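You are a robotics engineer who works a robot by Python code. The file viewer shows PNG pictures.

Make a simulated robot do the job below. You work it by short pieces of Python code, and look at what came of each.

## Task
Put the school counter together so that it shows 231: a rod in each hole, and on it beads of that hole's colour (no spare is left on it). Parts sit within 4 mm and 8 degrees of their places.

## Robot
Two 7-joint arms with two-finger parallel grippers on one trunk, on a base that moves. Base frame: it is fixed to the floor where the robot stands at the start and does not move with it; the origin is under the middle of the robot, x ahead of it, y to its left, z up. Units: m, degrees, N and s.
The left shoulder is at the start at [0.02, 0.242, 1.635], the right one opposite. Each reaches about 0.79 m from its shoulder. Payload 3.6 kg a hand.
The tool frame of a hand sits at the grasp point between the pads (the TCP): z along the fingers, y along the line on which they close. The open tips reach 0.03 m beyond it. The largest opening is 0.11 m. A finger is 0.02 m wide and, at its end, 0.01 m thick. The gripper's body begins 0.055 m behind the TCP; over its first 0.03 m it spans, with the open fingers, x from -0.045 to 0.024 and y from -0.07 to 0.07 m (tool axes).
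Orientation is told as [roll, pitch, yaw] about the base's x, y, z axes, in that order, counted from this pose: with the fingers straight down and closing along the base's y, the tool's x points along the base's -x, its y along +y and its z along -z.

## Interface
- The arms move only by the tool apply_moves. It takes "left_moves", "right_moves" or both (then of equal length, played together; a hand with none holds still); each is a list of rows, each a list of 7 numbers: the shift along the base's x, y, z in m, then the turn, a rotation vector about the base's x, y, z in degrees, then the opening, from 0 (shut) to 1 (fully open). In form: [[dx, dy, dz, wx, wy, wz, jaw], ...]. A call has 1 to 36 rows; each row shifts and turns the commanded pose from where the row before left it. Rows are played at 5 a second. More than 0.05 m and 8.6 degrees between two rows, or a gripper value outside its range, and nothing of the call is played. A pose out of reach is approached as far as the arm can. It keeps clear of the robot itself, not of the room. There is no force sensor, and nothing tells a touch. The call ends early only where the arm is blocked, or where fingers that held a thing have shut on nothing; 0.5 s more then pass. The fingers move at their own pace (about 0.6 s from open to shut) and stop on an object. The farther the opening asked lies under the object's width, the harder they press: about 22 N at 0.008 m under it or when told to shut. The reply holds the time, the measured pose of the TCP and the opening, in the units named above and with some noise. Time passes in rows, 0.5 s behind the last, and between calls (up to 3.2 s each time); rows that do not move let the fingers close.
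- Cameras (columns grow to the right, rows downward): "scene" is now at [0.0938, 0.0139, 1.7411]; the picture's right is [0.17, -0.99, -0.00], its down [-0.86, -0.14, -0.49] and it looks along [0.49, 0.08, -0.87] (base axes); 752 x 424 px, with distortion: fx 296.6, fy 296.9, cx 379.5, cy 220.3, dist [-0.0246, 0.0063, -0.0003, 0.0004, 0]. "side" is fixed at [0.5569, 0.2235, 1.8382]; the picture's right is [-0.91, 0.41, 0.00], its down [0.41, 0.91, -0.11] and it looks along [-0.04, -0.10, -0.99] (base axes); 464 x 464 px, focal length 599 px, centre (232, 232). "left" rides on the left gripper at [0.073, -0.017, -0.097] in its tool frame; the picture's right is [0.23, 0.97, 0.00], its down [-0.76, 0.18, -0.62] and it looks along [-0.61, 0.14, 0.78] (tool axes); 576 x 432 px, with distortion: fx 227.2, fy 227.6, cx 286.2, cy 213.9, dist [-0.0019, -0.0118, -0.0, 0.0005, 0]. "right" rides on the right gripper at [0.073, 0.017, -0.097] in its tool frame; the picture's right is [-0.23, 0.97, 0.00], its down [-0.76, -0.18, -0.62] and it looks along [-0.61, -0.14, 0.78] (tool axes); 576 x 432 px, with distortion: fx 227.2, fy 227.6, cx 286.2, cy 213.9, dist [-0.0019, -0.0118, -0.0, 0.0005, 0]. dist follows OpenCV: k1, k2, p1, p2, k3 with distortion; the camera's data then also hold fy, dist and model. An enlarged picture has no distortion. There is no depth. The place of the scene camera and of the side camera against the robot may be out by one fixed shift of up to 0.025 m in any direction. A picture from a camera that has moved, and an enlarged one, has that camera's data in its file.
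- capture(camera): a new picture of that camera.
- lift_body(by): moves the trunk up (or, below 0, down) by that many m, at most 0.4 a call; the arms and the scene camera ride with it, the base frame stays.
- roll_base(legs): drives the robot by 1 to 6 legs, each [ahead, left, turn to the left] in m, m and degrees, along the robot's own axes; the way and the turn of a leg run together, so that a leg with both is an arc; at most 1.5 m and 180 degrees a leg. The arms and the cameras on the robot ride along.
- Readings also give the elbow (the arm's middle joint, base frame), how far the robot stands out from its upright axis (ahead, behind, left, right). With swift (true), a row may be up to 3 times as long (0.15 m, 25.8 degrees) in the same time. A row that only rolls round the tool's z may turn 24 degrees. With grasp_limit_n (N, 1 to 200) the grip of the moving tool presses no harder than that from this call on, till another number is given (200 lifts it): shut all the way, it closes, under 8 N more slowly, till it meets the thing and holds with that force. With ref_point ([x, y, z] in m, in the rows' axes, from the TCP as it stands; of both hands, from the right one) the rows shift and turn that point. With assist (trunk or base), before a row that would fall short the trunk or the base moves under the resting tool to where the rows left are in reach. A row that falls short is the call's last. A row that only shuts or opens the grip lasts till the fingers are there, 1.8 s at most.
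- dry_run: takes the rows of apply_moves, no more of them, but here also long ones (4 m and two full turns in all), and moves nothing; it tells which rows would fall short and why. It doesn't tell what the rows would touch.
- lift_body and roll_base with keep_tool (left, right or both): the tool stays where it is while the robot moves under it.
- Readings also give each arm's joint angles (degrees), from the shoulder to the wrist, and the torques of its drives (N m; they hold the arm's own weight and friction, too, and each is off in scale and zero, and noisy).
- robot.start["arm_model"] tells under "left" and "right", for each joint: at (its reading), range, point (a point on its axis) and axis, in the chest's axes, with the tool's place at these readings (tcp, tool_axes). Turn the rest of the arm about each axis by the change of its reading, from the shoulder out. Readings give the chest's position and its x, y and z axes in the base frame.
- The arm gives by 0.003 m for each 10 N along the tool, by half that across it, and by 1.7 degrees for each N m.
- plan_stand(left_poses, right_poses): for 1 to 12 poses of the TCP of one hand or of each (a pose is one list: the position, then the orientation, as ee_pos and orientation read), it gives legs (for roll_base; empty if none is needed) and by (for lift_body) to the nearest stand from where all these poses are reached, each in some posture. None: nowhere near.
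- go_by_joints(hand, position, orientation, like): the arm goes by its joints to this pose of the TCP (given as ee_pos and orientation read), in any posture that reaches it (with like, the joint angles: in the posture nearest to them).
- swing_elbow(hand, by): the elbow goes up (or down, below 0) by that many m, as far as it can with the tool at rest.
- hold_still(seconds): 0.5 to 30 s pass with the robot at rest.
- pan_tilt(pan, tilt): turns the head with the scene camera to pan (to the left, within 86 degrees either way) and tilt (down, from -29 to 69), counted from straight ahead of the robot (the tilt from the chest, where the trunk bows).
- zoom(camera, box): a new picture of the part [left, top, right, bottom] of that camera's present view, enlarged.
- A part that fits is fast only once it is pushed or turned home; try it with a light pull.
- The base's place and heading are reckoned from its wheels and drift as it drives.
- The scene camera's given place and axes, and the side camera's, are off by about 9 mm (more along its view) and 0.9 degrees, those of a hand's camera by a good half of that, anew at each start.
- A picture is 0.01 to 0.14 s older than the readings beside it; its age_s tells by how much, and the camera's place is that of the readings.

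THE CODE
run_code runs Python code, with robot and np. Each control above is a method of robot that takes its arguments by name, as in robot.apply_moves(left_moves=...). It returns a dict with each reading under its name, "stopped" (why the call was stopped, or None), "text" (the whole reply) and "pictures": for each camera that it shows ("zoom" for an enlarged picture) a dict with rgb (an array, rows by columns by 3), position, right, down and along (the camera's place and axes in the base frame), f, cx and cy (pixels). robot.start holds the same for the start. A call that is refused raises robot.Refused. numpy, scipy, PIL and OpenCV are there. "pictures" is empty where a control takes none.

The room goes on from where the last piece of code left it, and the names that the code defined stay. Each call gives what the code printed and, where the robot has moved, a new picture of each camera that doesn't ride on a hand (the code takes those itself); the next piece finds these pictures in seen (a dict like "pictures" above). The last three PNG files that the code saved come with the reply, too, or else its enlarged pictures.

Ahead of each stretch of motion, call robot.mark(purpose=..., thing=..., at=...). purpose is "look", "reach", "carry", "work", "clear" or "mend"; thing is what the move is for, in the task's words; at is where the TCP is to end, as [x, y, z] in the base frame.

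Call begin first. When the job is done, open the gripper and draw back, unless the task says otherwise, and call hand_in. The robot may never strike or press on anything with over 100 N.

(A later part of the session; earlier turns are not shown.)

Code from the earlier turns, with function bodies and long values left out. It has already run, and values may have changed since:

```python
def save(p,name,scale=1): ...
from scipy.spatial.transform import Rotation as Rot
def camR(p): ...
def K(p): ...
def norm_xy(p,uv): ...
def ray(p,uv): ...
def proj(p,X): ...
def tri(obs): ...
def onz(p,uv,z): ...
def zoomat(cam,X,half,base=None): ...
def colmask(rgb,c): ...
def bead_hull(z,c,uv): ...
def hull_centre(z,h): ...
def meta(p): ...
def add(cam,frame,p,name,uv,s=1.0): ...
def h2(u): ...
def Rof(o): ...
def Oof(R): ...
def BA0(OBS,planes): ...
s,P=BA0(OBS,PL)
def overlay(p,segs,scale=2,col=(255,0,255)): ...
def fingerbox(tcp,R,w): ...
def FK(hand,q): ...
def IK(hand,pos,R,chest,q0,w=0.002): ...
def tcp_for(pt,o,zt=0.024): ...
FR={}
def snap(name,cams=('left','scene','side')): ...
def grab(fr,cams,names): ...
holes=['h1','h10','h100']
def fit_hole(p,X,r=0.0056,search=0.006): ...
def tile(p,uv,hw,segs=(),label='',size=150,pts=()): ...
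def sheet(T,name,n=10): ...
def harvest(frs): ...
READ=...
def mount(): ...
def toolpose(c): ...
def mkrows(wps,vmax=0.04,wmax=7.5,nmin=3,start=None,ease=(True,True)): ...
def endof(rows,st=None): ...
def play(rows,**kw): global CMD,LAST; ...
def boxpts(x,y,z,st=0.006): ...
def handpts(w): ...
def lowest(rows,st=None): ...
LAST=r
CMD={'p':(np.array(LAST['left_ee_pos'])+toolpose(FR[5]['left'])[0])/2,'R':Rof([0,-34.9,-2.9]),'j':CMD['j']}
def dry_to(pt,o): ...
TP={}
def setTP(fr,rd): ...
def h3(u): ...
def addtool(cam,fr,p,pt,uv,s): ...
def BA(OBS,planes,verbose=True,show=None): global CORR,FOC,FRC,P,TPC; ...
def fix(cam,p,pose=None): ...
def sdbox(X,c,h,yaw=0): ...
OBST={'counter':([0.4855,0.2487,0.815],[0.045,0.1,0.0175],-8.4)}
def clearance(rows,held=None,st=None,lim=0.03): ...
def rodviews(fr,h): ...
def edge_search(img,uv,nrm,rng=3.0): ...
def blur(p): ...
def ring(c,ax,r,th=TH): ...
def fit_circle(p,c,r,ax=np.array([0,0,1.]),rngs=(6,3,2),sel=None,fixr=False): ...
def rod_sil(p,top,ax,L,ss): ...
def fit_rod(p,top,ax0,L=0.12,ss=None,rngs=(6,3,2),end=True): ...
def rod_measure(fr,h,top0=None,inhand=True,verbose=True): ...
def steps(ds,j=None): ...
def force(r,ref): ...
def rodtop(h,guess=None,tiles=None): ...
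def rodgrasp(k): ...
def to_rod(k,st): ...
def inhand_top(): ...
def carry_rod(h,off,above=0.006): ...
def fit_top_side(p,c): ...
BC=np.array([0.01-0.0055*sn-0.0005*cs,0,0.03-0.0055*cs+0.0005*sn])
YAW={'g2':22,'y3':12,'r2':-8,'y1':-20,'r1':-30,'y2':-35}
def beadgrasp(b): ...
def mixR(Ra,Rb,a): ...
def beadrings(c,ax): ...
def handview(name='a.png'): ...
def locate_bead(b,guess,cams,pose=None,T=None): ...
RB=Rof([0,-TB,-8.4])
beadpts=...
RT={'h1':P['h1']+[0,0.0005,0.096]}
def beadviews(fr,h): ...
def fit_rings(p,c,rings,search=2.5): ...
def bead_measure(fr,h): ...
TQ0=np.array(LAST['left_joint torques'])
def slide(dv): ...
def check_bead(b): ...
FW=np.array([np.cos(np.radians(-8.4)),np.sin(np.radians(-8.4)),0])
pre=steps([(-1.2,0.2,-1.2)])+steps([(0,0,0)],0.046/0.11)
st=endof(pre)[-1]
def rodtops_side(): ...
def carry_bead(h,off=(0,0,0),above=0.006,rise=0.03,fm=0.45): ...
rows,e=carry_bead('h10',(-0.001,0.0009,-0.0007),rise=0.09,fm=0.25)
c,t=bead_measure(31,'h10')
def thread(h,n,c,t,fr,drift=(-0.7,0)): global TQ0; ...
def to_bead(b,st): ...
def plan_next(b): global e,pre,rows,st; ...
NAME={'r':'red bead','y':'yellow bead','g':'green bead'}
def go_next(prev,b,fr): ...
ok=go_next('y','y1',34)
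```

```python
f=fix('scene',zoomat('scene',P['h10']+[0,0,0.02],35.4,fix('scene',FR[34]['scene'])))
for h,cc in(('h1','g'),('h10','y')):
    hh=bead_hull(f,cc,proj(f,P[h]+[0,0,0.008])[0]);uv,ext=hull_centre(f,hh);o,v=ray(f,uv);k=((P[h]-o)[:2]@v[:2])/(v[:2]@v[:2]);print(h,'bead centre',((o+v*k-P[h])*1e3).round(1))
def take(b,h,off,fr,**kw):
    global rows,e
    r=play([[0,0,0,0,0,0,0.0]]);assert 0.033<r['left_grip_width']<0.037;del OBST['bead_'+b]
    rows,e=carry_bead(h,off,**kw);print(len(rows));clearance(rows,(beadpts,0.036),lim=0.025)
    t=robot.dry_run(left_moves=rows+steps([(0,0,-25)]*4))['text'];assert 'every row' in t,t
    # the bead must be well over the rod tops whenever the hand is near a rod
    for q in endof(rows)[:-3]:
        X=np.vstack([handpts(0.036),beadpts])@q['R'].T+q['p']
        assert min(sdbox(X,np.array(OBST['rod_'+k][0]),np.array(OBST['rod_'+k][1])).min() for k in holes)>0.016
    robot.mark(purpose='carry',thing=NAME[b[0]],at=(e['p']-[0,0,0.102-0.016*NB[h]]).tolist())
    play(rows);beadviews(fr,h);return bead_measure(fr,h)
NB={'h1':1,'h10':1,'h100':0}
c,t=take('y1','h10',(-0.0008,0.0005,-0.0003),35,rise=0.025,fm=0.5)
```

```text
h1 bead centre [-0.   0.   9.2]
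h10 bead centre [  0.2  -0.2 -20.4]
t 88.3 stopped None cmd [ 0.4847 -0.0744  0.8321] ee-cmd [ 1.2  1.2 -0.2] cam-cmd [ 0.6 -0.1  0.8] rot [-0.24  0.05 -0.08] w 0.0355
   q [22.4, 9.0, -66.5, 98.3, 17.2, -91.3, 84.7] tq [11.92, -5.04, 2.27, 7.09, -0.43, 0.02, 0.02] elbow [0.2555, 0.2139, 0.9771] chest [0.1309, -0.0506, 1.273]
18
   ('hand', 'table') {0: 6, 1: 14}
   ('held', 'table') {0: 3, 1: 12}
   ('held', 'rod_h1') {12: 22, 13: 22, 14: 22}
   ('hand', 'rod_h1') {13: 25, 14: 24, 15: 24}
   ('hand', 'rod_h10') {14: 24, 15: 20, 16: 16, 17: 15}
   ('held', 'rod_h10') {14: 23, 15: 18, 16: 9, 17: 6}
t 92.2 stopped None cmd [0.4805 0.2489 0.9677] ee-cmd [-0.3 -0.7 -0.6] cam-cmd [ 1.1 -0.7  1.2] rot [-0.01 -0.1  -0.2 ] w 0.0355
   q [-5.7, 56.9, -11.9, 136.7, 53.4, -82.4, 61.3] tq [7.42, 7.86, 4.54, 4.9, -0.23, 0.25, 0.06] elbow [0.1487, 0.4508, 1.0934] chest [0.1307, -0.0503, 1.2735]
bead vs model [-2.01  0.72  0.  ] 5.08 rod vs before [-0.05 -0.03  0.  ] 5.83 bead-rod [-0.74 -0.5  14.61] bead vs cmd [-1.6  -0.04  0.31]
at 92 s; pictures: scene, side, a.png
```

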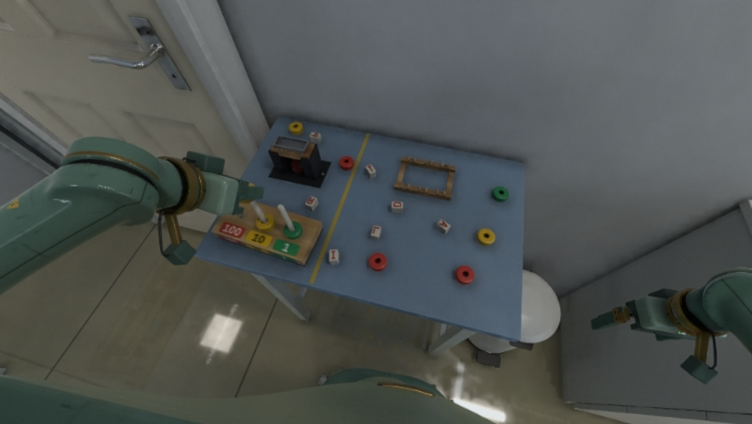

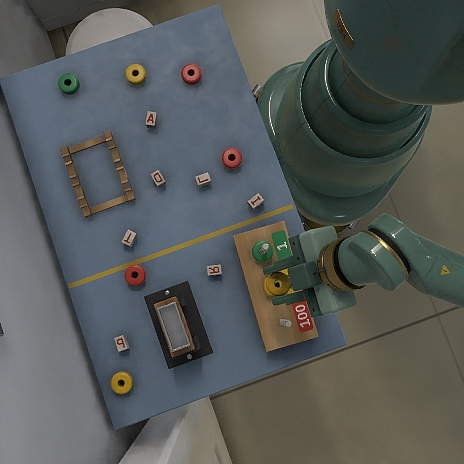

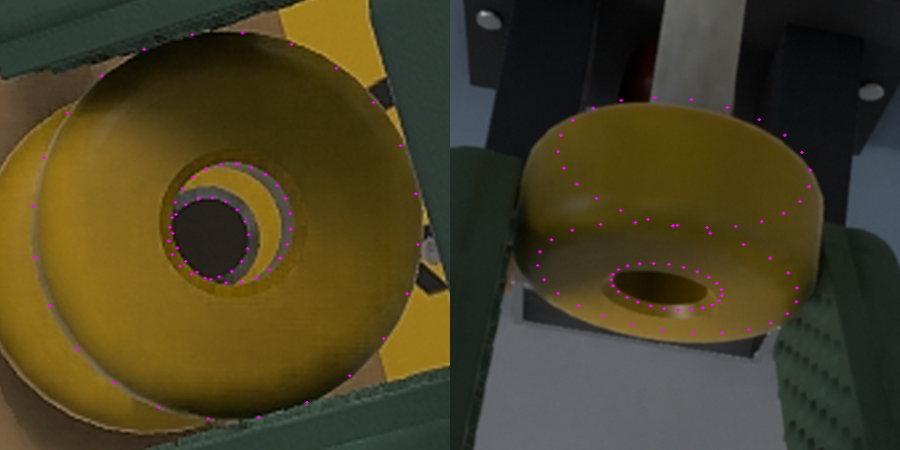

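```python
ok=thread('h10',1.03,c,t,36,drift=(-0.4,0));print(ok)
if ok:
    NB['h10']=2;OBST['on_h10']=(P['h10']+[0,0,0.016],[0.015,0.015,0.016],-8);YAW['y2']=-25;print(plan_next('y2'))
```

```text
t 93.7 stopped None cmd [0.4813 0.2494 0.9517] ee-cmd [ 0.3  0.3 -0.1] cam-cmd [1.4 1.2 0.8] rot [ 0.07 -0.11 -0.14] w 0.0355
   q [-6.5, 55.5, -12.9, 134.5, 50.5, -79.7, 59.3] tq [7.78, 6.95, 4.1, 4.59, -0.37, 0.27, 0.0] elbow [0.1423, 0.4461, 1.0886] chest [0.1307, -0.0504, 1.2735]
force [ 1.9 -0.3 -1.8] dz 0.35 bead unchanged in hand 0.973
t 95.4 stopped None cmd [0.4814 0.2493 0.882 ] ee-cmd [ 0.5  0.3 -1.7] cam-cmd [ 1.4  0.4 -0.2] rot [ 0.07 -0.11 -0.14] w 0.0355
   q [-9.0, 49.2, -17.7, 124.4, 38.7, -68.0, 51.9] tq [6.4, 6.26, 3.34, 5.97, -0.23, 0.22, 0.05] elbow [0.1264, 0.4241, 1.0636] chest [0.1301, -0.0502, 1.2739]
[-2.8 -0.6  1.7]
bead centre over hole [ 2.2  0.4 23.7]
True
y2 shift [0.08 0.21 0.  ] score 7.78 colour 1.0
22
   ('hand', 'counter') {0: 20}
   ('hand', 'rod_h1') {0: 16, 1: 18, 2: 24, 3: 22, 4: 24, 5: 19, 6: 20}
   ('hand', 'rod_h10') {0: 16, 1: 15, 2: 17, 3: 21, 4: 24}
   ('hand', 'rod_h100') {0: 14, 1: 14, 2: 21}
   ('hand', 'on_h1') {0: 13, 1: 16, 2: 25}
   ('hand', 'on_h10') {0: 7, 1: 6, 2: 10, 3: 23, 4: 24}
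   ('hand', 'bead_y2') {18: 21, 19: 8, 20: 6, 21: 6}
   ('hand', 'table') {19: 19, 20: 7, 21: 4}
every row is in reach
True
at 95 s; pictures: scene, side, a.png
```

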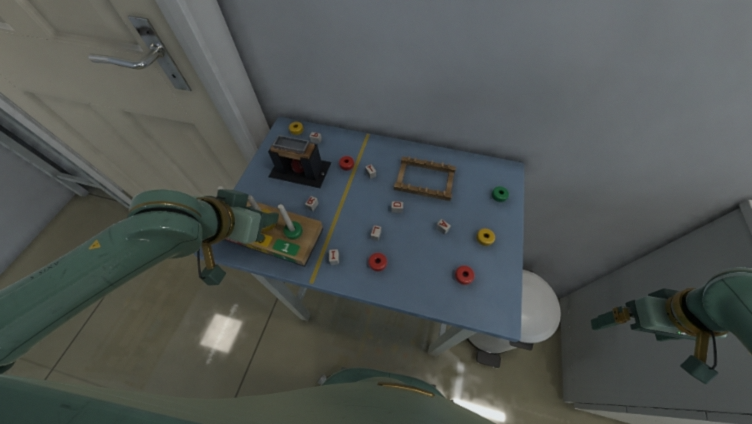

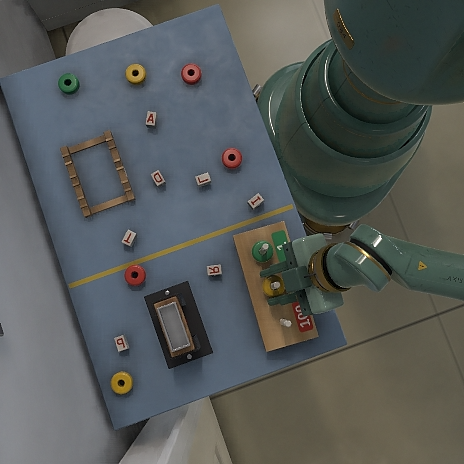

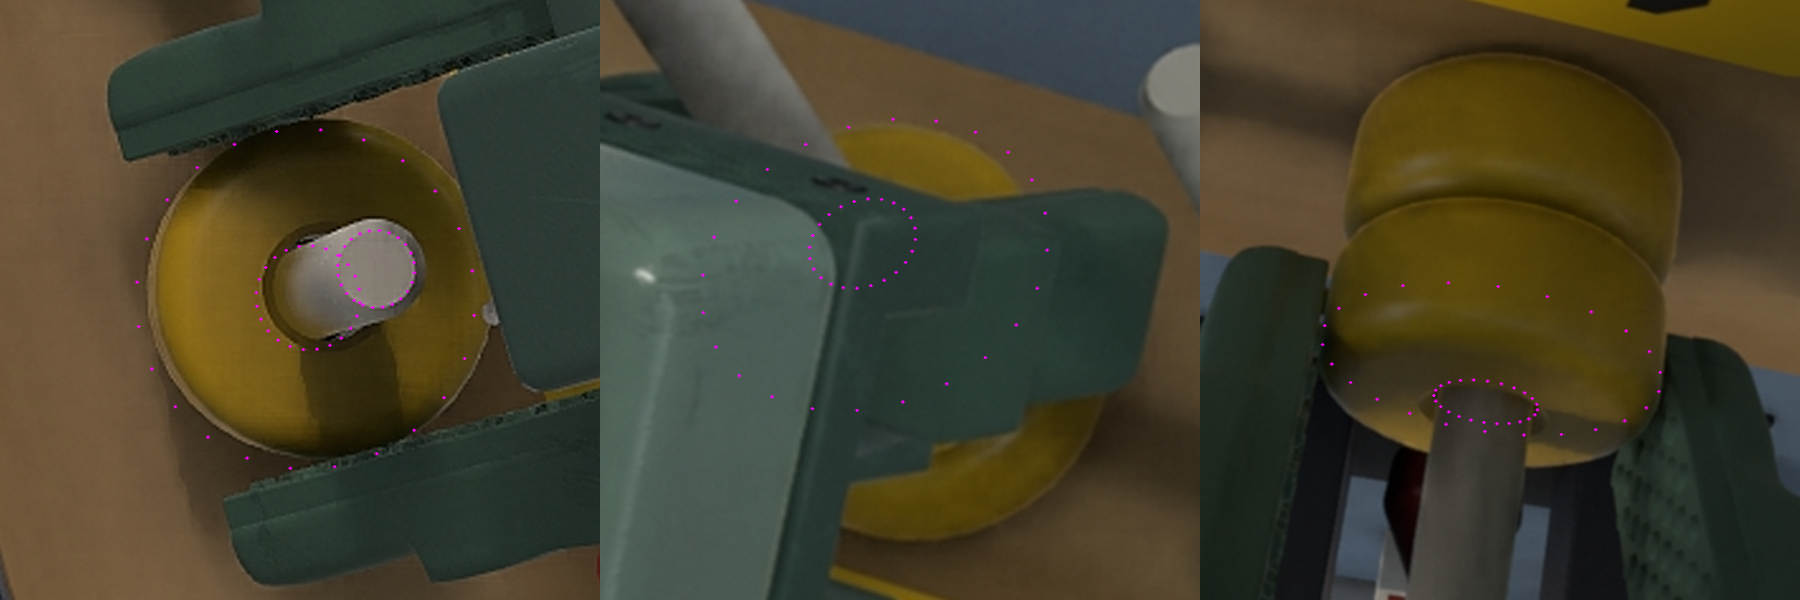

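```python
ok=go_next('y','y2',38);print(ok)
if ok:
    import shutil;shutil.copy('a.png','b.png')
    c,t=take('y2','h10',(-0.0012,0.0002,-0.0003),39,rise=0.025,fm=0.55)
```

```text
t 96.0 stopped None cmd [0.4814 0.2493 0.882 ] ee-cmd [ 0.7  0.1 -2.1] cam-cmd [ 1.6  0.2 -0.6] rot [ 0.07 -0.11 -0.14] w 0.0463
   q [-9.0, 49.2, -17.8, 124.3, 38.6, -68.0, 51.9] tq [6.81, 6.91, 3.89, 5.74, -0.21, 0.26, 0.05] elbow [0.1264, 0.4241, 1.0636] chest [0.1301, -0.0502, 1.2738]
t 100.7 stopped None cmd [ 0.5431 -0.1885  0.832 ] ee-cmd [ 0.  -1.3 -2.8] cam-cmd [ 1.4 -1.  -0.7] rot [ 0.03 -0.12 -0.24] w 0.0491
   q [31.2, -10.6, -62.5, 69.2, 15.9, -73.8, 62.6] tq [13.92, -8.73, 1.63, 7.37, -0.36, 0.27, 0.02] elbow [0.2959, 0.1094, 1.009] chest [0.1305, -0.0503, 1.2729]
bore vs nominal (fwd,left) [1.98 1.35] 5.09 0.53
h1 [-0.32  0.24 96.  ] 60 0.1
h10 [-0.48  0.32 96.  ] 60 0.12
h100 [ 0.22  0.16 96.  ] 60 0.11
True
t 101.6 stopped None cmd [ 0.5431 -0.1885  0.832 ] ee-cmd [-0.3 -1.3 -2.4] cam-cmd [ 1.2 -1.  -0.2] rot [-0.01 -0.22 -0.34] w 0.0353
   q [31.1, -10.6, -62.5, 69.4, 15.9, -73.8, 62.6] tq [14.13, -8.18, 1.85, 6.53, -0.29, 0.2, 0.03] elbow [0.2988, 0.108, 1.0071] chest [0.1303, -0.0503, 1.273]
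21
   ('hand', 'table') {0: 6, 1: 15}
   ('held', 'table') {0: 3, 1: 12}
   ('held', 'rod_h1') {15: 24, 16: 22, 17: 22}
   ('hand', 'rod_h1') {17: 24, 18: 24}
   ('hand', 'rod_h10') {17: 24, 18: 21, 19: 16, 20: 15}
   ('held', 'rod_h10') {17: 23, 18: 18, 19: 9, 20: 6}
t 106.2 stopped None cmd [0.4809 0.2494 0.9677] ee-cmd [ 1.7  1.3 -0.3] cam-cmd [ 1.4 -0.   0.5] rot [ 0.07 -0.11 -0.24] w 0.0353
   q [-8.6, 35.8, 1.1, 136.3, 57.5, -96.3, 46.2] tq [6.34, 6.26, 3.1, 6.13, -0.16, 0.28, 0.02] elbow [0.1202, 0.3733, 1.0191] chest [0.1296, -0.0503, 1.2744]
bead vs model [-2.39  0.77  0.  ] 4.86 rod vs before [ 0.07 -0.03  0.  ] 6.02 bead-rod [ 0.29  1.23 14.42] bead vs cmd [-0.85  1.4   0.12]
at 106 s; pictures: scene, side, c.png, b.png, a.png
```

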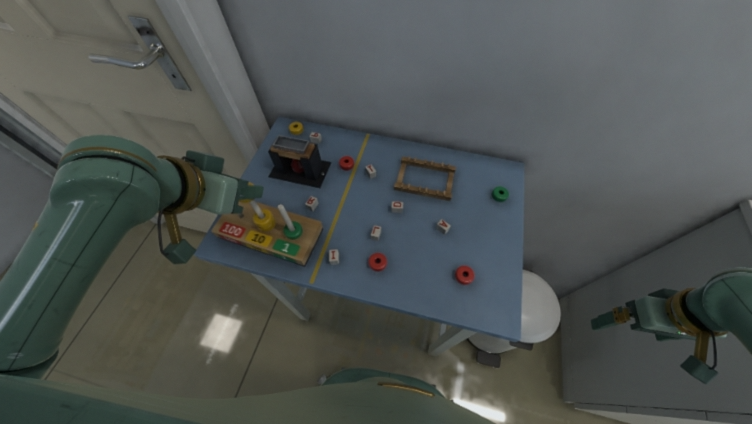

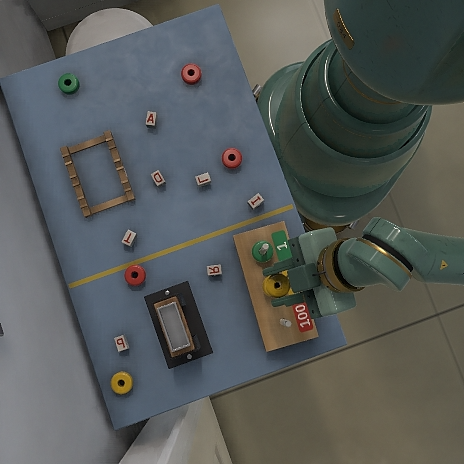

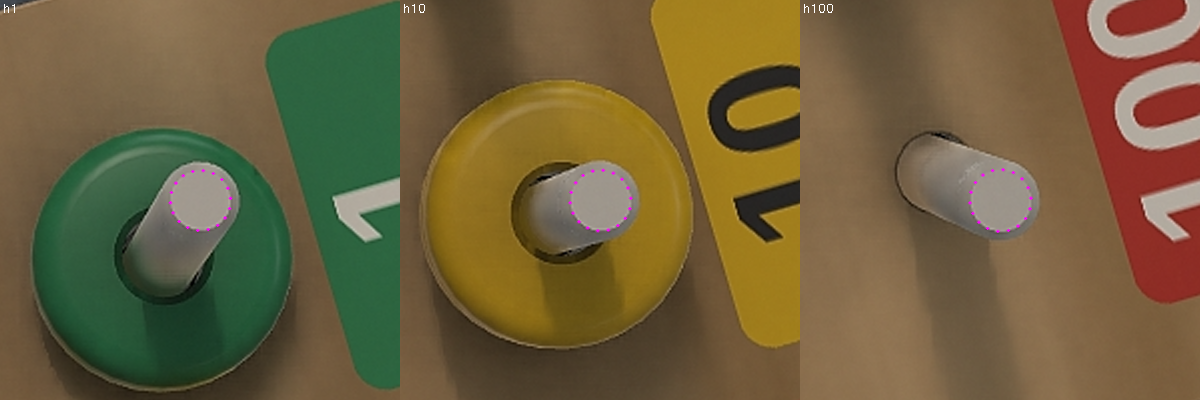

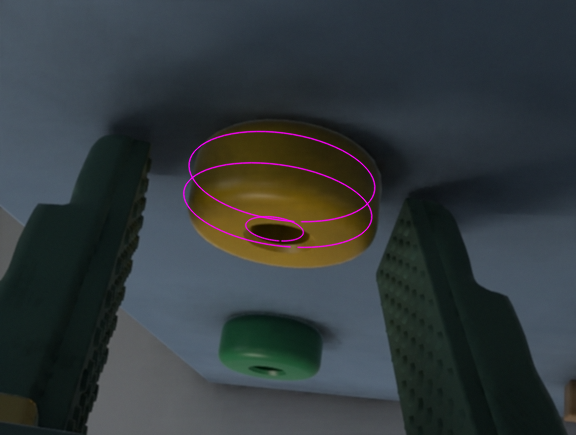

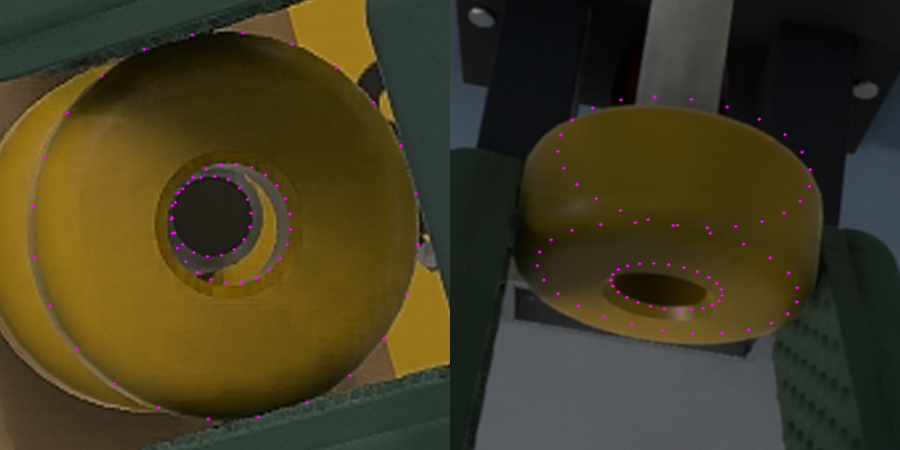

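```python
ok=thread('h10',2.0,c,t,40,drift=(-0.4,0));print(ok)
if ok:
    NB['h10']=3;OBST['on_h10']=(P['h10']+[0,0,0.024],[0.015,0.015,0.024],-8);print(plan_next('r2'))
```

```text
t 107.5 stopped None cmd [0.4807 0.2481 0.9517] ee-cmd [-0.7  1.2 -0.2] cam-cmd [ 0.2  0.4 -0.3] rot [-0.03 -0.2  -0.1 ] w 0.0353
   q [-10.1, 34.7, 0.2, 134.7, 54.1, -92.7, 43.7] tq [5.46, 5.03, 3.31, 6.01, -0.23, 0.31, -0.01] elbow [0.1147, 0.3696, 1.0152] chest [0.1295, -0.0503, 1.2744]
force [ 0.6  0.1 -0.4] dz -0.25 bead unchanged in hand 0.945
t 109.0 stopped None cmd [0.4807 0.248  0.8976] ee-cmd [-0.6  1.5 -1.5] cam-cmd [0.1 1.2 1.3] rot [-0.03 -0.2  -0.2 ] w 0.0353
   q [-13.1, 31.9, -2.6, 127.0, 45.1, -80.2, 35.9] tq [4.91, 5.1, 3.06, 6.64, -0.12, 0.37, 0.01] elbow [0.0977, 0.3538, 1.0079] chest [0.1296, -0.0503, 1.2744]
[-0.9 -0.4  1.1]
bead centre over hole [ 0.2  0.  40.2]
True
r2 shift [ 0.09 -0.08  0.  ] score 6.25 colour 1.0
15
   ('hand', 'rod_h1') {0: 14, 1: 16, 2: 23, 3: 22, 4: 24, 5: 21, 6: 21}
   ('hand', 'rod_h10') {0: 16, 1: 17, 2: 18, 3: 22, 4: 24}
   ('hand', 'rod_h100') {0: 16, 1: 16, 2: 22}
   ('hand', 'on_h1') {0: 23}
   ('hand', 'on_h10') {0: 7, 1: 7, 2: 11, 3: 23, 4: 24}
   ('hand', 'bead_r2') {11: 21, 12: 10, 13: 9, 14: 9}
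   ('hand', 'table') {12: 18, 13: 7, 14: 4}
every row is in reach
True
at 109 s; pictures: scene, side, a.png
```

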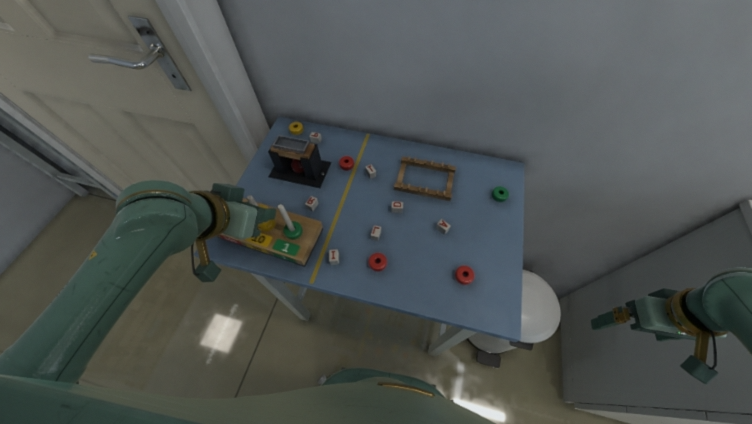

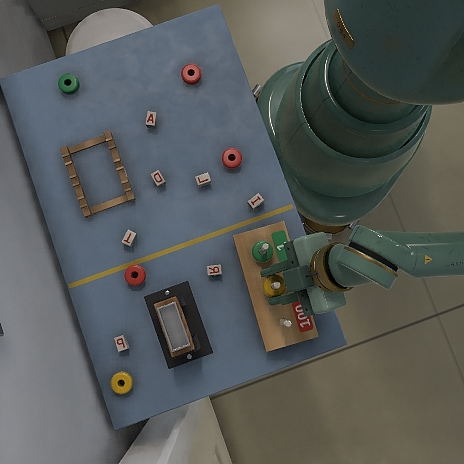

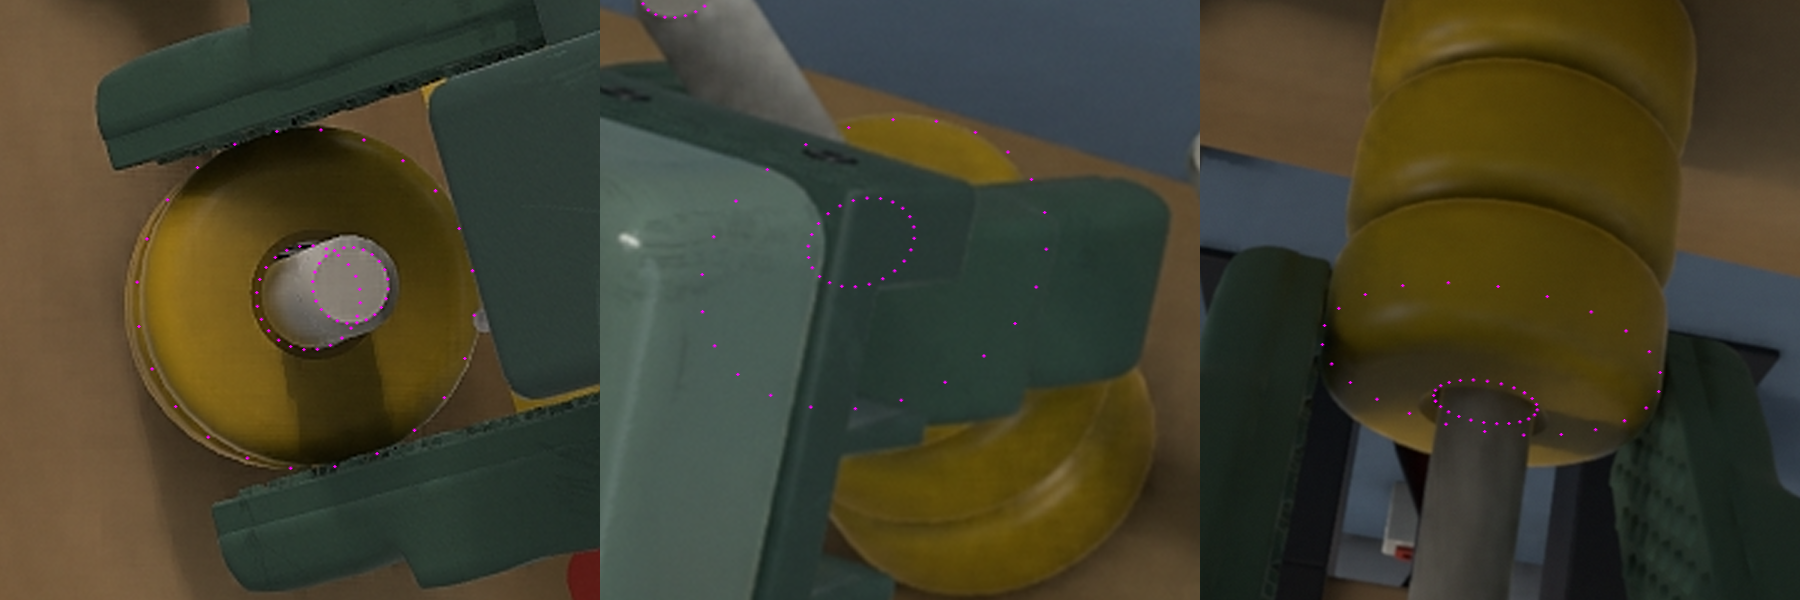

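```python
def carry_bead(h,off=(0,0,0),above=0.006,rise=0.03,fm=0.45,bulge=0.0):
    pe=RT[h]+[0,0,0.008+above]-RB@BC-np.array(off);p0=CMD['p']
    pm=p0*(1-fm)+pe*fm;pm[2]=pe[2]+0.016;pm[0]+=bulge
    dirn=(pm-pe)*[1,1,0];dirn/=np.linalg.norm(dirn)
    return mkrows([(p0+[0,0,rise],CMD['R'],0),(pm,mixR(CMD['R'],RB,fm+0.1),0),(pe+dirn*0.016+[0,0,0.015],RB,0),(pe,RB,0)],vmax=0.03)
ok=go_next('y','r2',42);print(ok)
if ok:
    shutil.copy('a.png','b.png')
    c,t=take('r2','h100',(-0.001,0.0006,-0.0003),43,rise=0.03,fm=0.3,bulge=0.025)
```

```text
t 109.6 stopped None cmd [0.4807 0.248  0.8976] ee-cmd [-0.5  1.5 -1.8] cam-cmd [0.1 1.1 1. ] rot [-0.03 -0.2  -0.2 ] w 0.0462
   q [-13.0, 31.9, -2.6, 127.0, 45.1, -80.2, 35.9] tq [5.73, 4.81, 3.0, 6.56, -0.12, 0.29, 0.01] elbow [0.0977, 0.3538, 1.0079] chest [0.1295, -0.0504, 1.2744]
t 112.9 stopped None cmd [0.4502 0.0179 0.8321] ee-cmd [-1.1 -0.1  1.2] cam-cmd [-0.4  0.9  0.6] rot [ 0.13 -0.22  0.12] w 0.0494
   q [-7.6, 5.9, -36.6, 113.8, 3.0, -81.5, 53.5] tq [4.38, -2.56, 0.0, 7.72, -0.24, 0.36, -0.01] elbow [0.1091, 0.2079, 0.9612] chest [0.1296, -0.0504, 1.2742]
bore vs nominal (fwd,left) [ 0.17 -0.23] 4.99 0.53
h1 [-0.32  0.25 96.  ] 60 0.09
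h10 [-0.47  0.33 96.  ] 60 0.11
h100 [ 0.22  0.16 96.  ] 60 0.12
True
t 113.5 stopped None cmd [0.4502 0.0179 0.8321] ee-cmd [-0.9  0.2  1.6] cam-cmd [-0.7  0.6  0.7] rot [-0.19 -0.18  0.08] w 0.0352
   q [-7.6, 6.1, -36.4, 114.0, 3.3, -81.2, 53.4] tq [4.51, -2.8, -0.02, 7.99, -0.21, 0.38, 0.01] elbow [0.1072, 0.2101, 0.9643] chest [0.1296, -0.0505, 1.2743]
17
   ('hand', 'table') {0: 6, 1: 15}
   ('held', 'table') {0: 3, 1: 12}
   ('held', 'rod_h1') {9: 24, 10: 22, 11: 23}
   ('held', 'rod_h10') {11: 23, 12: 22, 13: 22}
   ('hand', 'rod_h10') {13: 24, 14: 24}
   ('hand', 'rod_h100') {13: 24, 14: 21, 15: 16, 16: 15}
   ('held', 'rod_h100') {13: 23, 14: 18, 15: 9, 16: 6}
t 117.3 stopped None cmd [0.4903 0.3081 0.9676] ee-cmd [ 0.   1.7 -1.5] cam-cmd [2.1 0.8 0. ] rot [ 0.01  0.1  -0.  ] w 0.0352
   q [-4.3, 17.1, 20.9, 130.1, 66.6, -109.3, 24.5] tq [7.57, 4.94, 1.73, 6.19, 0.04, 0.44, 0.04] elbow [0.1321, 0.292, 0.9766] chest [0.1295, -0.0504, 1.2744]
bead vs model [-0.53  0.44  0.  ] 5.23 rod vs before [0.01 0.07 0.  ] 5.32 bead-rod [ 1.49  0.98 13.53] bead vs cmd [ 0.51  1.65 -0.77]
at 117 s; pictures: scene, side, c.png, b.png, a.png
```

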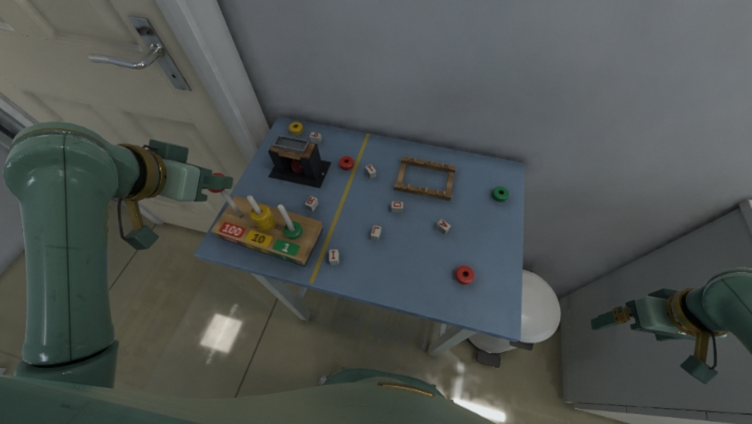

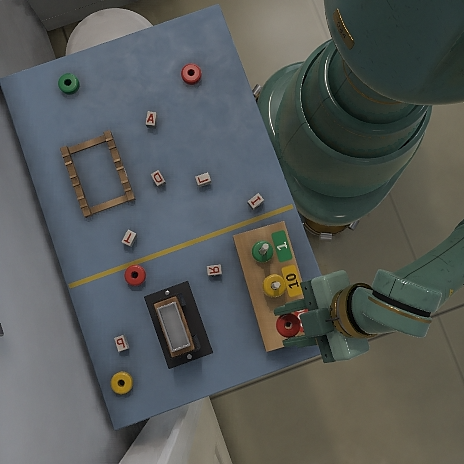

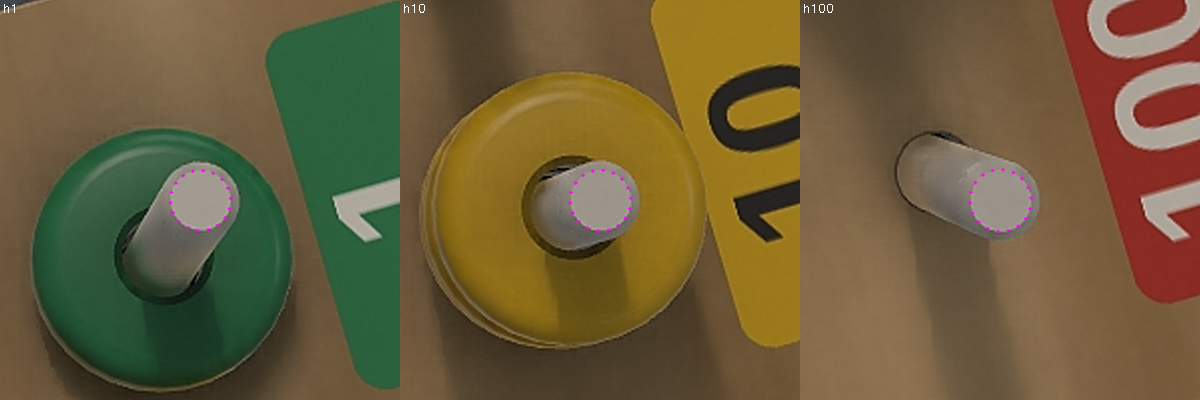

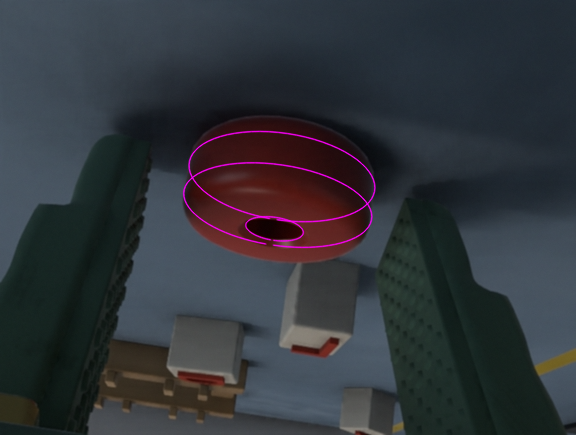

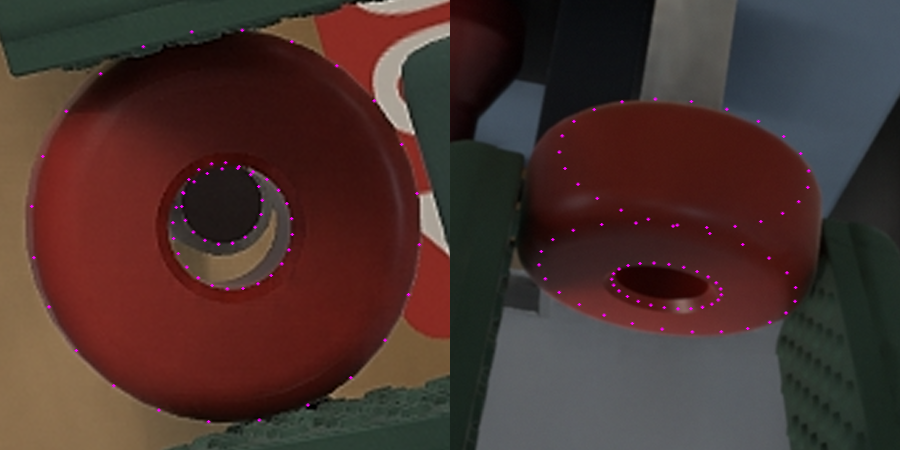

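```python
clearance(steps([(0,0,-25.5)]*4),(beadpts,0.036),lim=0.012)
ok=thread('h100',0.02,c,t,44,drift=(-0.3,0));print(ok)
if ok:
    NB['h100']=1;OBST['on_h100']=(P['h100']+[0,0,0.008],[0.015,0.015,0.008],-8);YAW['r1']=-20;print(plan_next('r1'))
```

```text
('held', 'rod_h100') {0: 0, 1: 0, 2: 0, 3: 0}
   ('hand', 'on_h10') {2: 11, 3: 11}
   ('hand', 'counter') {3: 3}
   ('held', 'counter') {3: 0}
   ('hand', 'rod_h10') {3: 6}
   ('hand', 'rod_h100') {3: 6}
t 118.5 stopped None cmd [0.4888 0.3071 0.9516] ee-cmd [-0.4  1.7  0.7] cam-cmd [-0.6  0.5  1.7] rot [ 0.01  0.1  -0.  ] w 0.0352
   q [-5.9, 15.8, 20.6, 128.8, 63.8, -105.6, 21.1] tq [6.08, 4.53, 1.89, 6.71, 0.03, 0.43, 0.01] elbow [0.1237, 0.2848, 0.9758] chest [0.1296, -0.0503, 1.2744]
force [-1.6 -0.   1.4] dz 1.19 bead unchanged in hand 0.988
t 120.8 stopped None cmd [0.4883 0.3069 0.8659] ee-cmd [-0.9 -0.   1.3] cam-cmd [0.1 0.1 1.9] rot [ 0.01  0.1  -0.  ] w 0.0352
   q [-9.8, 10.2, 19.1, 116.9, 52.2, -85.4, 3.9] tq [6.59, 3.54, 1.18, 7.0, 0.06, 0.49, 0.0] elbow [0.0995, 0.2573, 0.9709] chest [0.1295, -0.0504, 1.2745]
[-1.2 -0.8  1.5]
bead centre over hole [-1.2 -1.6 10.1]
True
r1 shift [0.05 0.09 0.  ] score 7.1 colour 1.0
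22
   ('hand', 'counter') {0: 4, 1: 9, 2: 18}
   ('hand', 'rod_h10') {0: 9, 1: 16, 2: 23, 3: 24, 5: 25}
   ('hand', 'rod_h100') {0: 9, 1: 17, 2: 19, 3: 23}
   ('hand', 'on_h10') {0: 5, 1: 5, 2: 10, 3: 13, 4: 17, 5: 15, 6: 14, 7: 23}
   ('hand', 'on_h100') {0: 6, 1: 7, 2: 11}
   ('hand', 'rod_h1') {7: 20, 8: 20}
   ('hand', 'bead_r1') {18: 21, 19: 9, 20: 7, 21: 7}
   ('hand', 'table') {19: 18, 20: 7, 21: 4}
every row is in reach
True
at 121 s; pictures: scene, side, a.png
```

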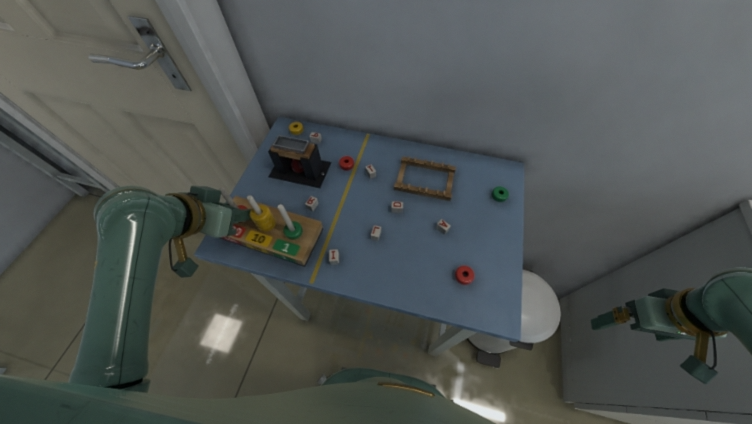

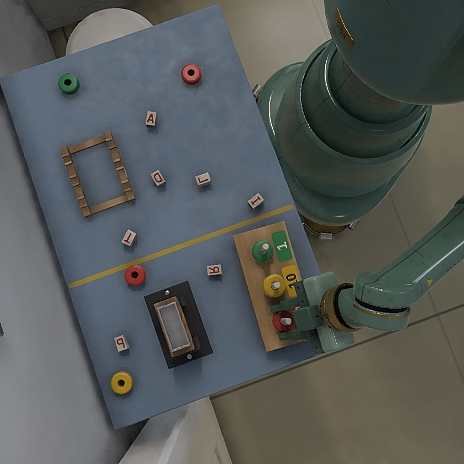

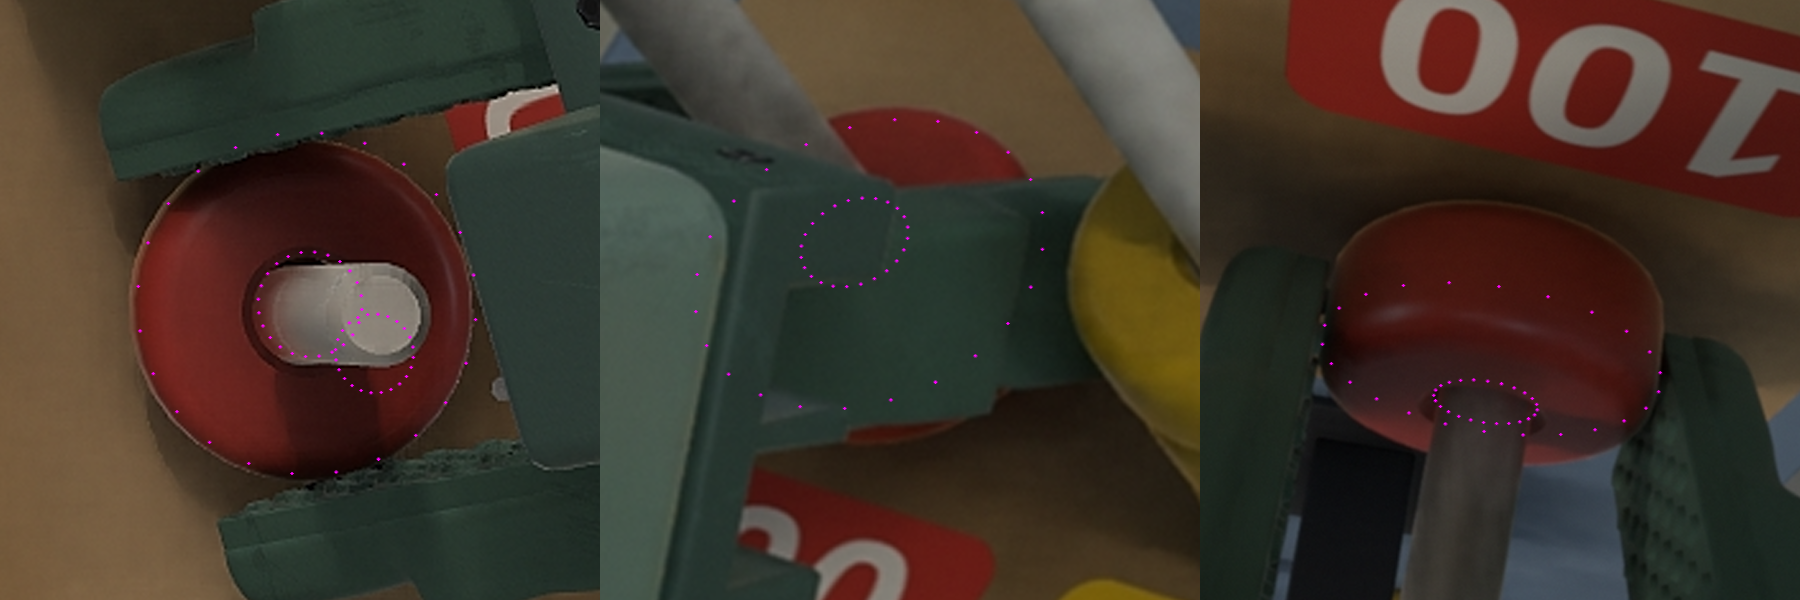

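```python
def to_bead(b,st):
    gp,gR=beadgrasp(b);gp=gp+gR[:,2]*[1,1,0]*0.001;p1=st['p']-FW*0.046+[0,0,0.03]
    p2=p1.copy();p2[1]=0.11;p2[0]-=(p1[1]-p2[1])*0.1;p2[2]=max(0.905,p1[2])
    return mkrows([(p1,st['R'],0.042),(p2,mixR(st['R'],gR,0.15),0.05),(gp+[-0.003,0.003,0.035],gR,0.05),(gp,gR,0.05)],vmax=0.03,start=st)
p0=steps([(0.4,0.9,-1.0)]);pre=steps([(0,0,0)],0.042/0.11);st=endof(p0+pre)[-1];rows,e=to_bead('r1',st);clearance(rows,st=st,lim=0.022)
t=robot.dry_run(left_moves=p0+pre+rows)['text'];assert 'every row' in t,t
play(p0)
ok=go_next('r','r1',46);print(ok)
if ok:
    shutil.copy('a.png','b.png')
    c,t=take('r1','h100',(0.0,0.001,-0.0003),47,rise=0.025,fm=0.5,bulge=0.022)
```

```text
('hand', 'counter') {0: 3, 1: 8, 2: 18}
   ('hand', 'rod_h10') {0: 8, 1: 16}
   ('hand', 'rod_h100') {0: 8, 1: 14, 2: 15}
   ('hand', 'on_h10') {0: 7, 1: 8, 2: 11, 3: 14, 4: 21, 5: 19, 6: 18, 7: 18}
   ('hand', 'on_h100') {0: 5, 1: 5, 2: 9}
   ('hand', 'rod_h1') {8: 22}
   ('hand', 'bead_r1') {19: 20, 20: 9, 21: 7, 22: 7}
   ('hand', 'table') {20: 18, 21: 7, 22: 4}
t 121.2 stopped None cmd [0.4887 0.3078 0.8649] ee-cmd [-0.   0.1  1.4] cam-cmd [0.  0.1 1.8] rot [-0.09 -0.09  0.04] w 0.0352
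   q [-9.8, 10.3, 19.1, 116.6, 52.2, -85.1, 3.6] tq [4.65, 4.24, 1.22, 6.36, -0.04, 0.37, -0.01] elbow [0.1018, 0.2586, 0.9705] chest [0.1295, -0.0504, 1.2745]
t 121.8 stopped None cmd [0.4887 0.3078 0.8649] ee-cmd [ 0.1 -0.   0.9] cam-cmd [0.1 0.  1.4] rot [-0.01 -0.1  -0.  ] w 0.0422
   q [-9.8, 10.3, 19.1, 116.5, 52.0, -85.0, 3.5] tq [6.35, 3.56, 1.32, 7.29, 0.16, 0.4, 0.04] elbow [0.1019, 0.2515, 0.9702] chest [0.1295, -0.0504, 1.2745]
t 127.2 stopped None cmd [ 0.4528 -0.1493  0.832 ] ee-cmd [ 1.7  1.2 -0.1] cam-cmd [0.7 2.5 0.8] rot [-0.11 -0.07 -0.16] w 0.0493
   q [14.8, -2.9, -63.0, 92.1, 8.0, -86.8, 71.0] tq [9.61, -7.21, 0.75, 7.88, -0.32, 0.24, -0.01] elbow [0.2152, 0.1481, 0.9679] chest [0.1298, -0.0508, 1.2724]
bore vs nominal (fwd,left) [-0.01 -1.43] 5.07 0.54
h1 [-0.32  0.25 96.  ] 60 0.09
h10 [-0.47  0.32 96.  ] 60 0.1
h100 [ 0.15  0.18 96.  ] 60 0.1
True
t 128.0 stopped None cmd [ 0.4528 -0.1493  0.832 ] ee-cmd [ 1.4  0.8 -0.2] cam-cmd [0.3 2.  0.6] rot [-0.  -0.  -0.2] w 0.034
   q [14.7, -3.0, -63.0, 92.0, 7.9, -86.9, 71.0] tq [9.74, -7.98, 0.95, 7.17, -0.39, 0.24, 0.04] elbow [0.2195, 0.1477, 0.9693] chest [0.1298, -0.0509, 1.2724]
22
   ('hand', 'table') {0: 6, 1: 14}
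   ('held', 'table') {0: 3, 1: 12}
   ('held', 'rod_h1') {14: 24, 15: 22, 16: 23}
   ('held', 'rod_h10') {16: 22, 17: 22, 18: 22}
   ('hand', 'rod_h10') {17: 25, 18: 24, 19: 23}
   ('hand', 'rod_h100') {18: 24, 19: 21, 20: 16, 21: 15}
   ('held', 'rod_h100') {18: 23, 19: 18, 20: 9, 21: 6}
t 132.6 stopped None cmd [0.4892 0.3078 0.9676] ee-cmd [1.1 3.2 1.3] cam-cmd [1.5 2.7 1.2] rot [ 0.04 -0.31  0.06] w 0.034
   q [-9.9, 32.0, 14.7, 130.6, 65.9, -96.4, 32.2] tq [5.72, 6.38, 3.25, 6.11, -0.15, 0.33, 0.04] elbow [0.1114, 0.361, 1.0121] chest [0.1297, -0.0505, 1.2728]
bead vs model [-1.48 -0.25  0.  ] 4.94 rod vs before [-0.04  0.08  0.  ] 4.76 bead-rod [-0.01  1.67 15.6 ] bead vs cmd [-0.05  2.75  1.3 ]
at 133 s; pictures: scene, side, c.png, b.png, a.png
```

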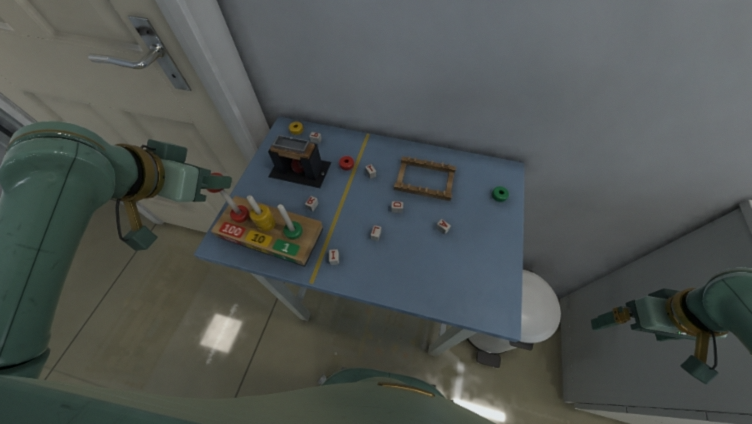

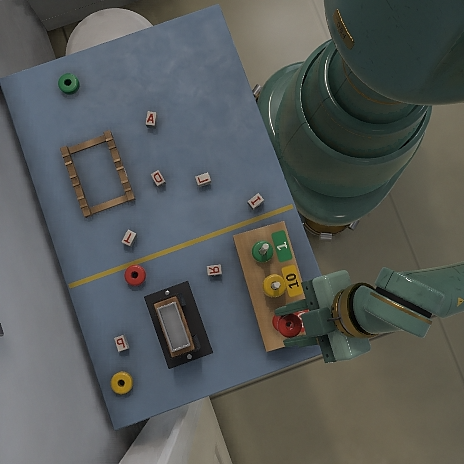

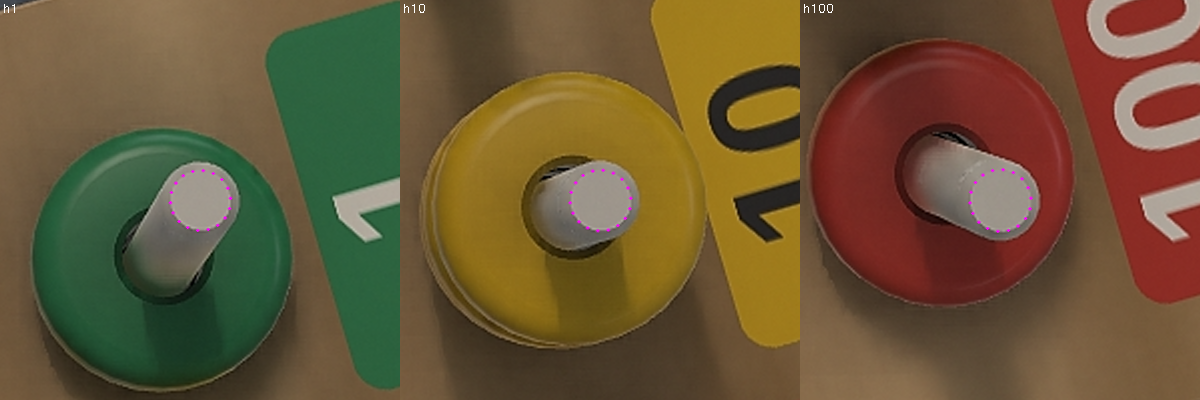

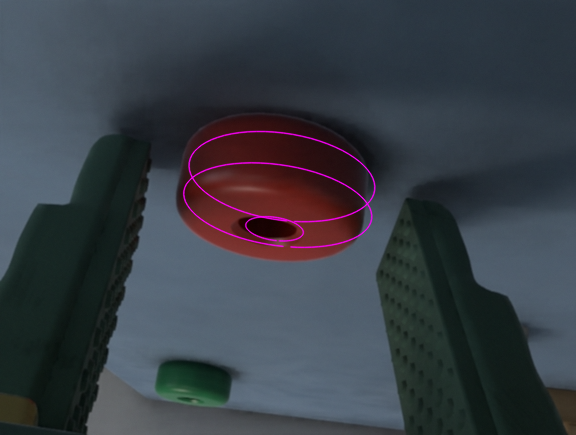

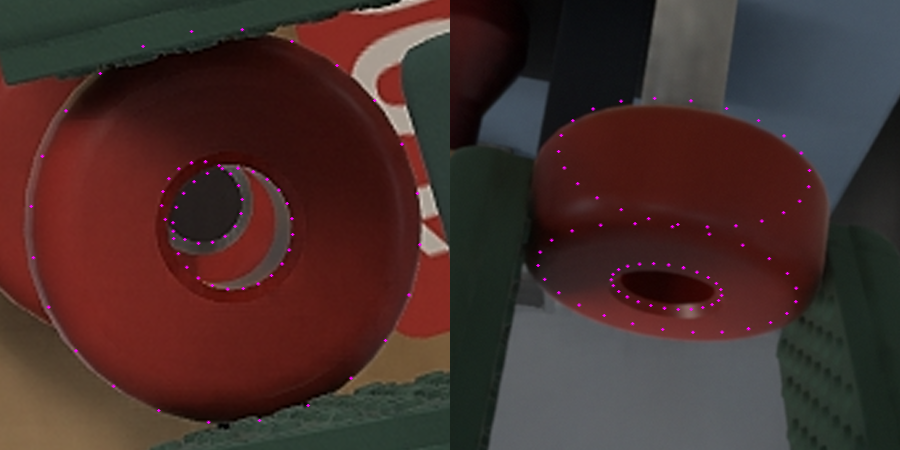

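```python
ok=thread('h100',0.96,c,t,48,drift=(0,0.5));print(ok)
if ok:
    NB['h100']=2;OBST['on_h100']=(P['h100']+[0,0,0.016],[0.015,0.015,0.016],-8)
    pre=steps([(0,0,0)],0.042/0.11);st=endof(pre)[-1]
    rows,e=mkrows([(st['p']-FW*0.046+[0,0,0.03],st['R'],0.042),(st['p']-FW*0.075+[0,0.03,0.09],st['R'],0.11)],vmax=0.03,start=st)
    print(len(rows));clearance(rows,st=st,lim=0.025);print(robot.dry_run(left_moves=pre+rows)['text'])
```

```text
t 134.0 stopped None cmd [0.4892 0.3061 0.9516] ee-cmd [ 0.8  1.5 -0.4] cam-cmd [1.2 2.1 0.1] rot [ 0.04 -0.31  0.06] w 0.034
   q [-10.8, 30.3, 13.5, 129.0, 62.6, -93.2, 29.5] tq [5.71, 6.1, 3.08, 6.37, -0.07, 0.36, 0.04] elbow [0.1068, 0.3536, 1.0086] chest [0.1297, -0.0506, 1.2728]
force [-0.5 -0.4  0.4] dz -0.19 bead unchanged in hand 0.985
t 136.1 stopped None cmd [0.4891 0.3063 0.8809] ee-cmd [-0.7  0.1 -0.1] cam-cmd [-0.1  0.1  1.4] rot [ 0.04 -0.31  0.16] w 0.034
   q [-13.4, 24.5, 11.1, 119.5, 52.9, -79.1, 16.9] tq [4.82, 5.95, 2.83, 6.57, 0.03, 0.2, 0.05] elbow [0.0923, 0.3281, 0.9976] chest [0.1296, -0.0507, 1.2721]
[-2.6 -0.9  1.3]
bead centre over hole [-0.2 -2.2 24.3]
True
8
   ('hand', 'counter') {0: 19, 1: 23}
   ('hand', 'rod_h10') {0: 15, 1: 15, 2: 21}
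   ('hand', 'rod_h100') {0: 12, 1: 12, 2: 14}
   ('hand', 'on_h10') {0: 5, 1: 5, 2: 10, 3: 22}
   ('hand', 'on_h100') {0: 3, 1: 2, 2: 6}
every row is in reach
at 136 s; pictures: scene, side, a.png
```

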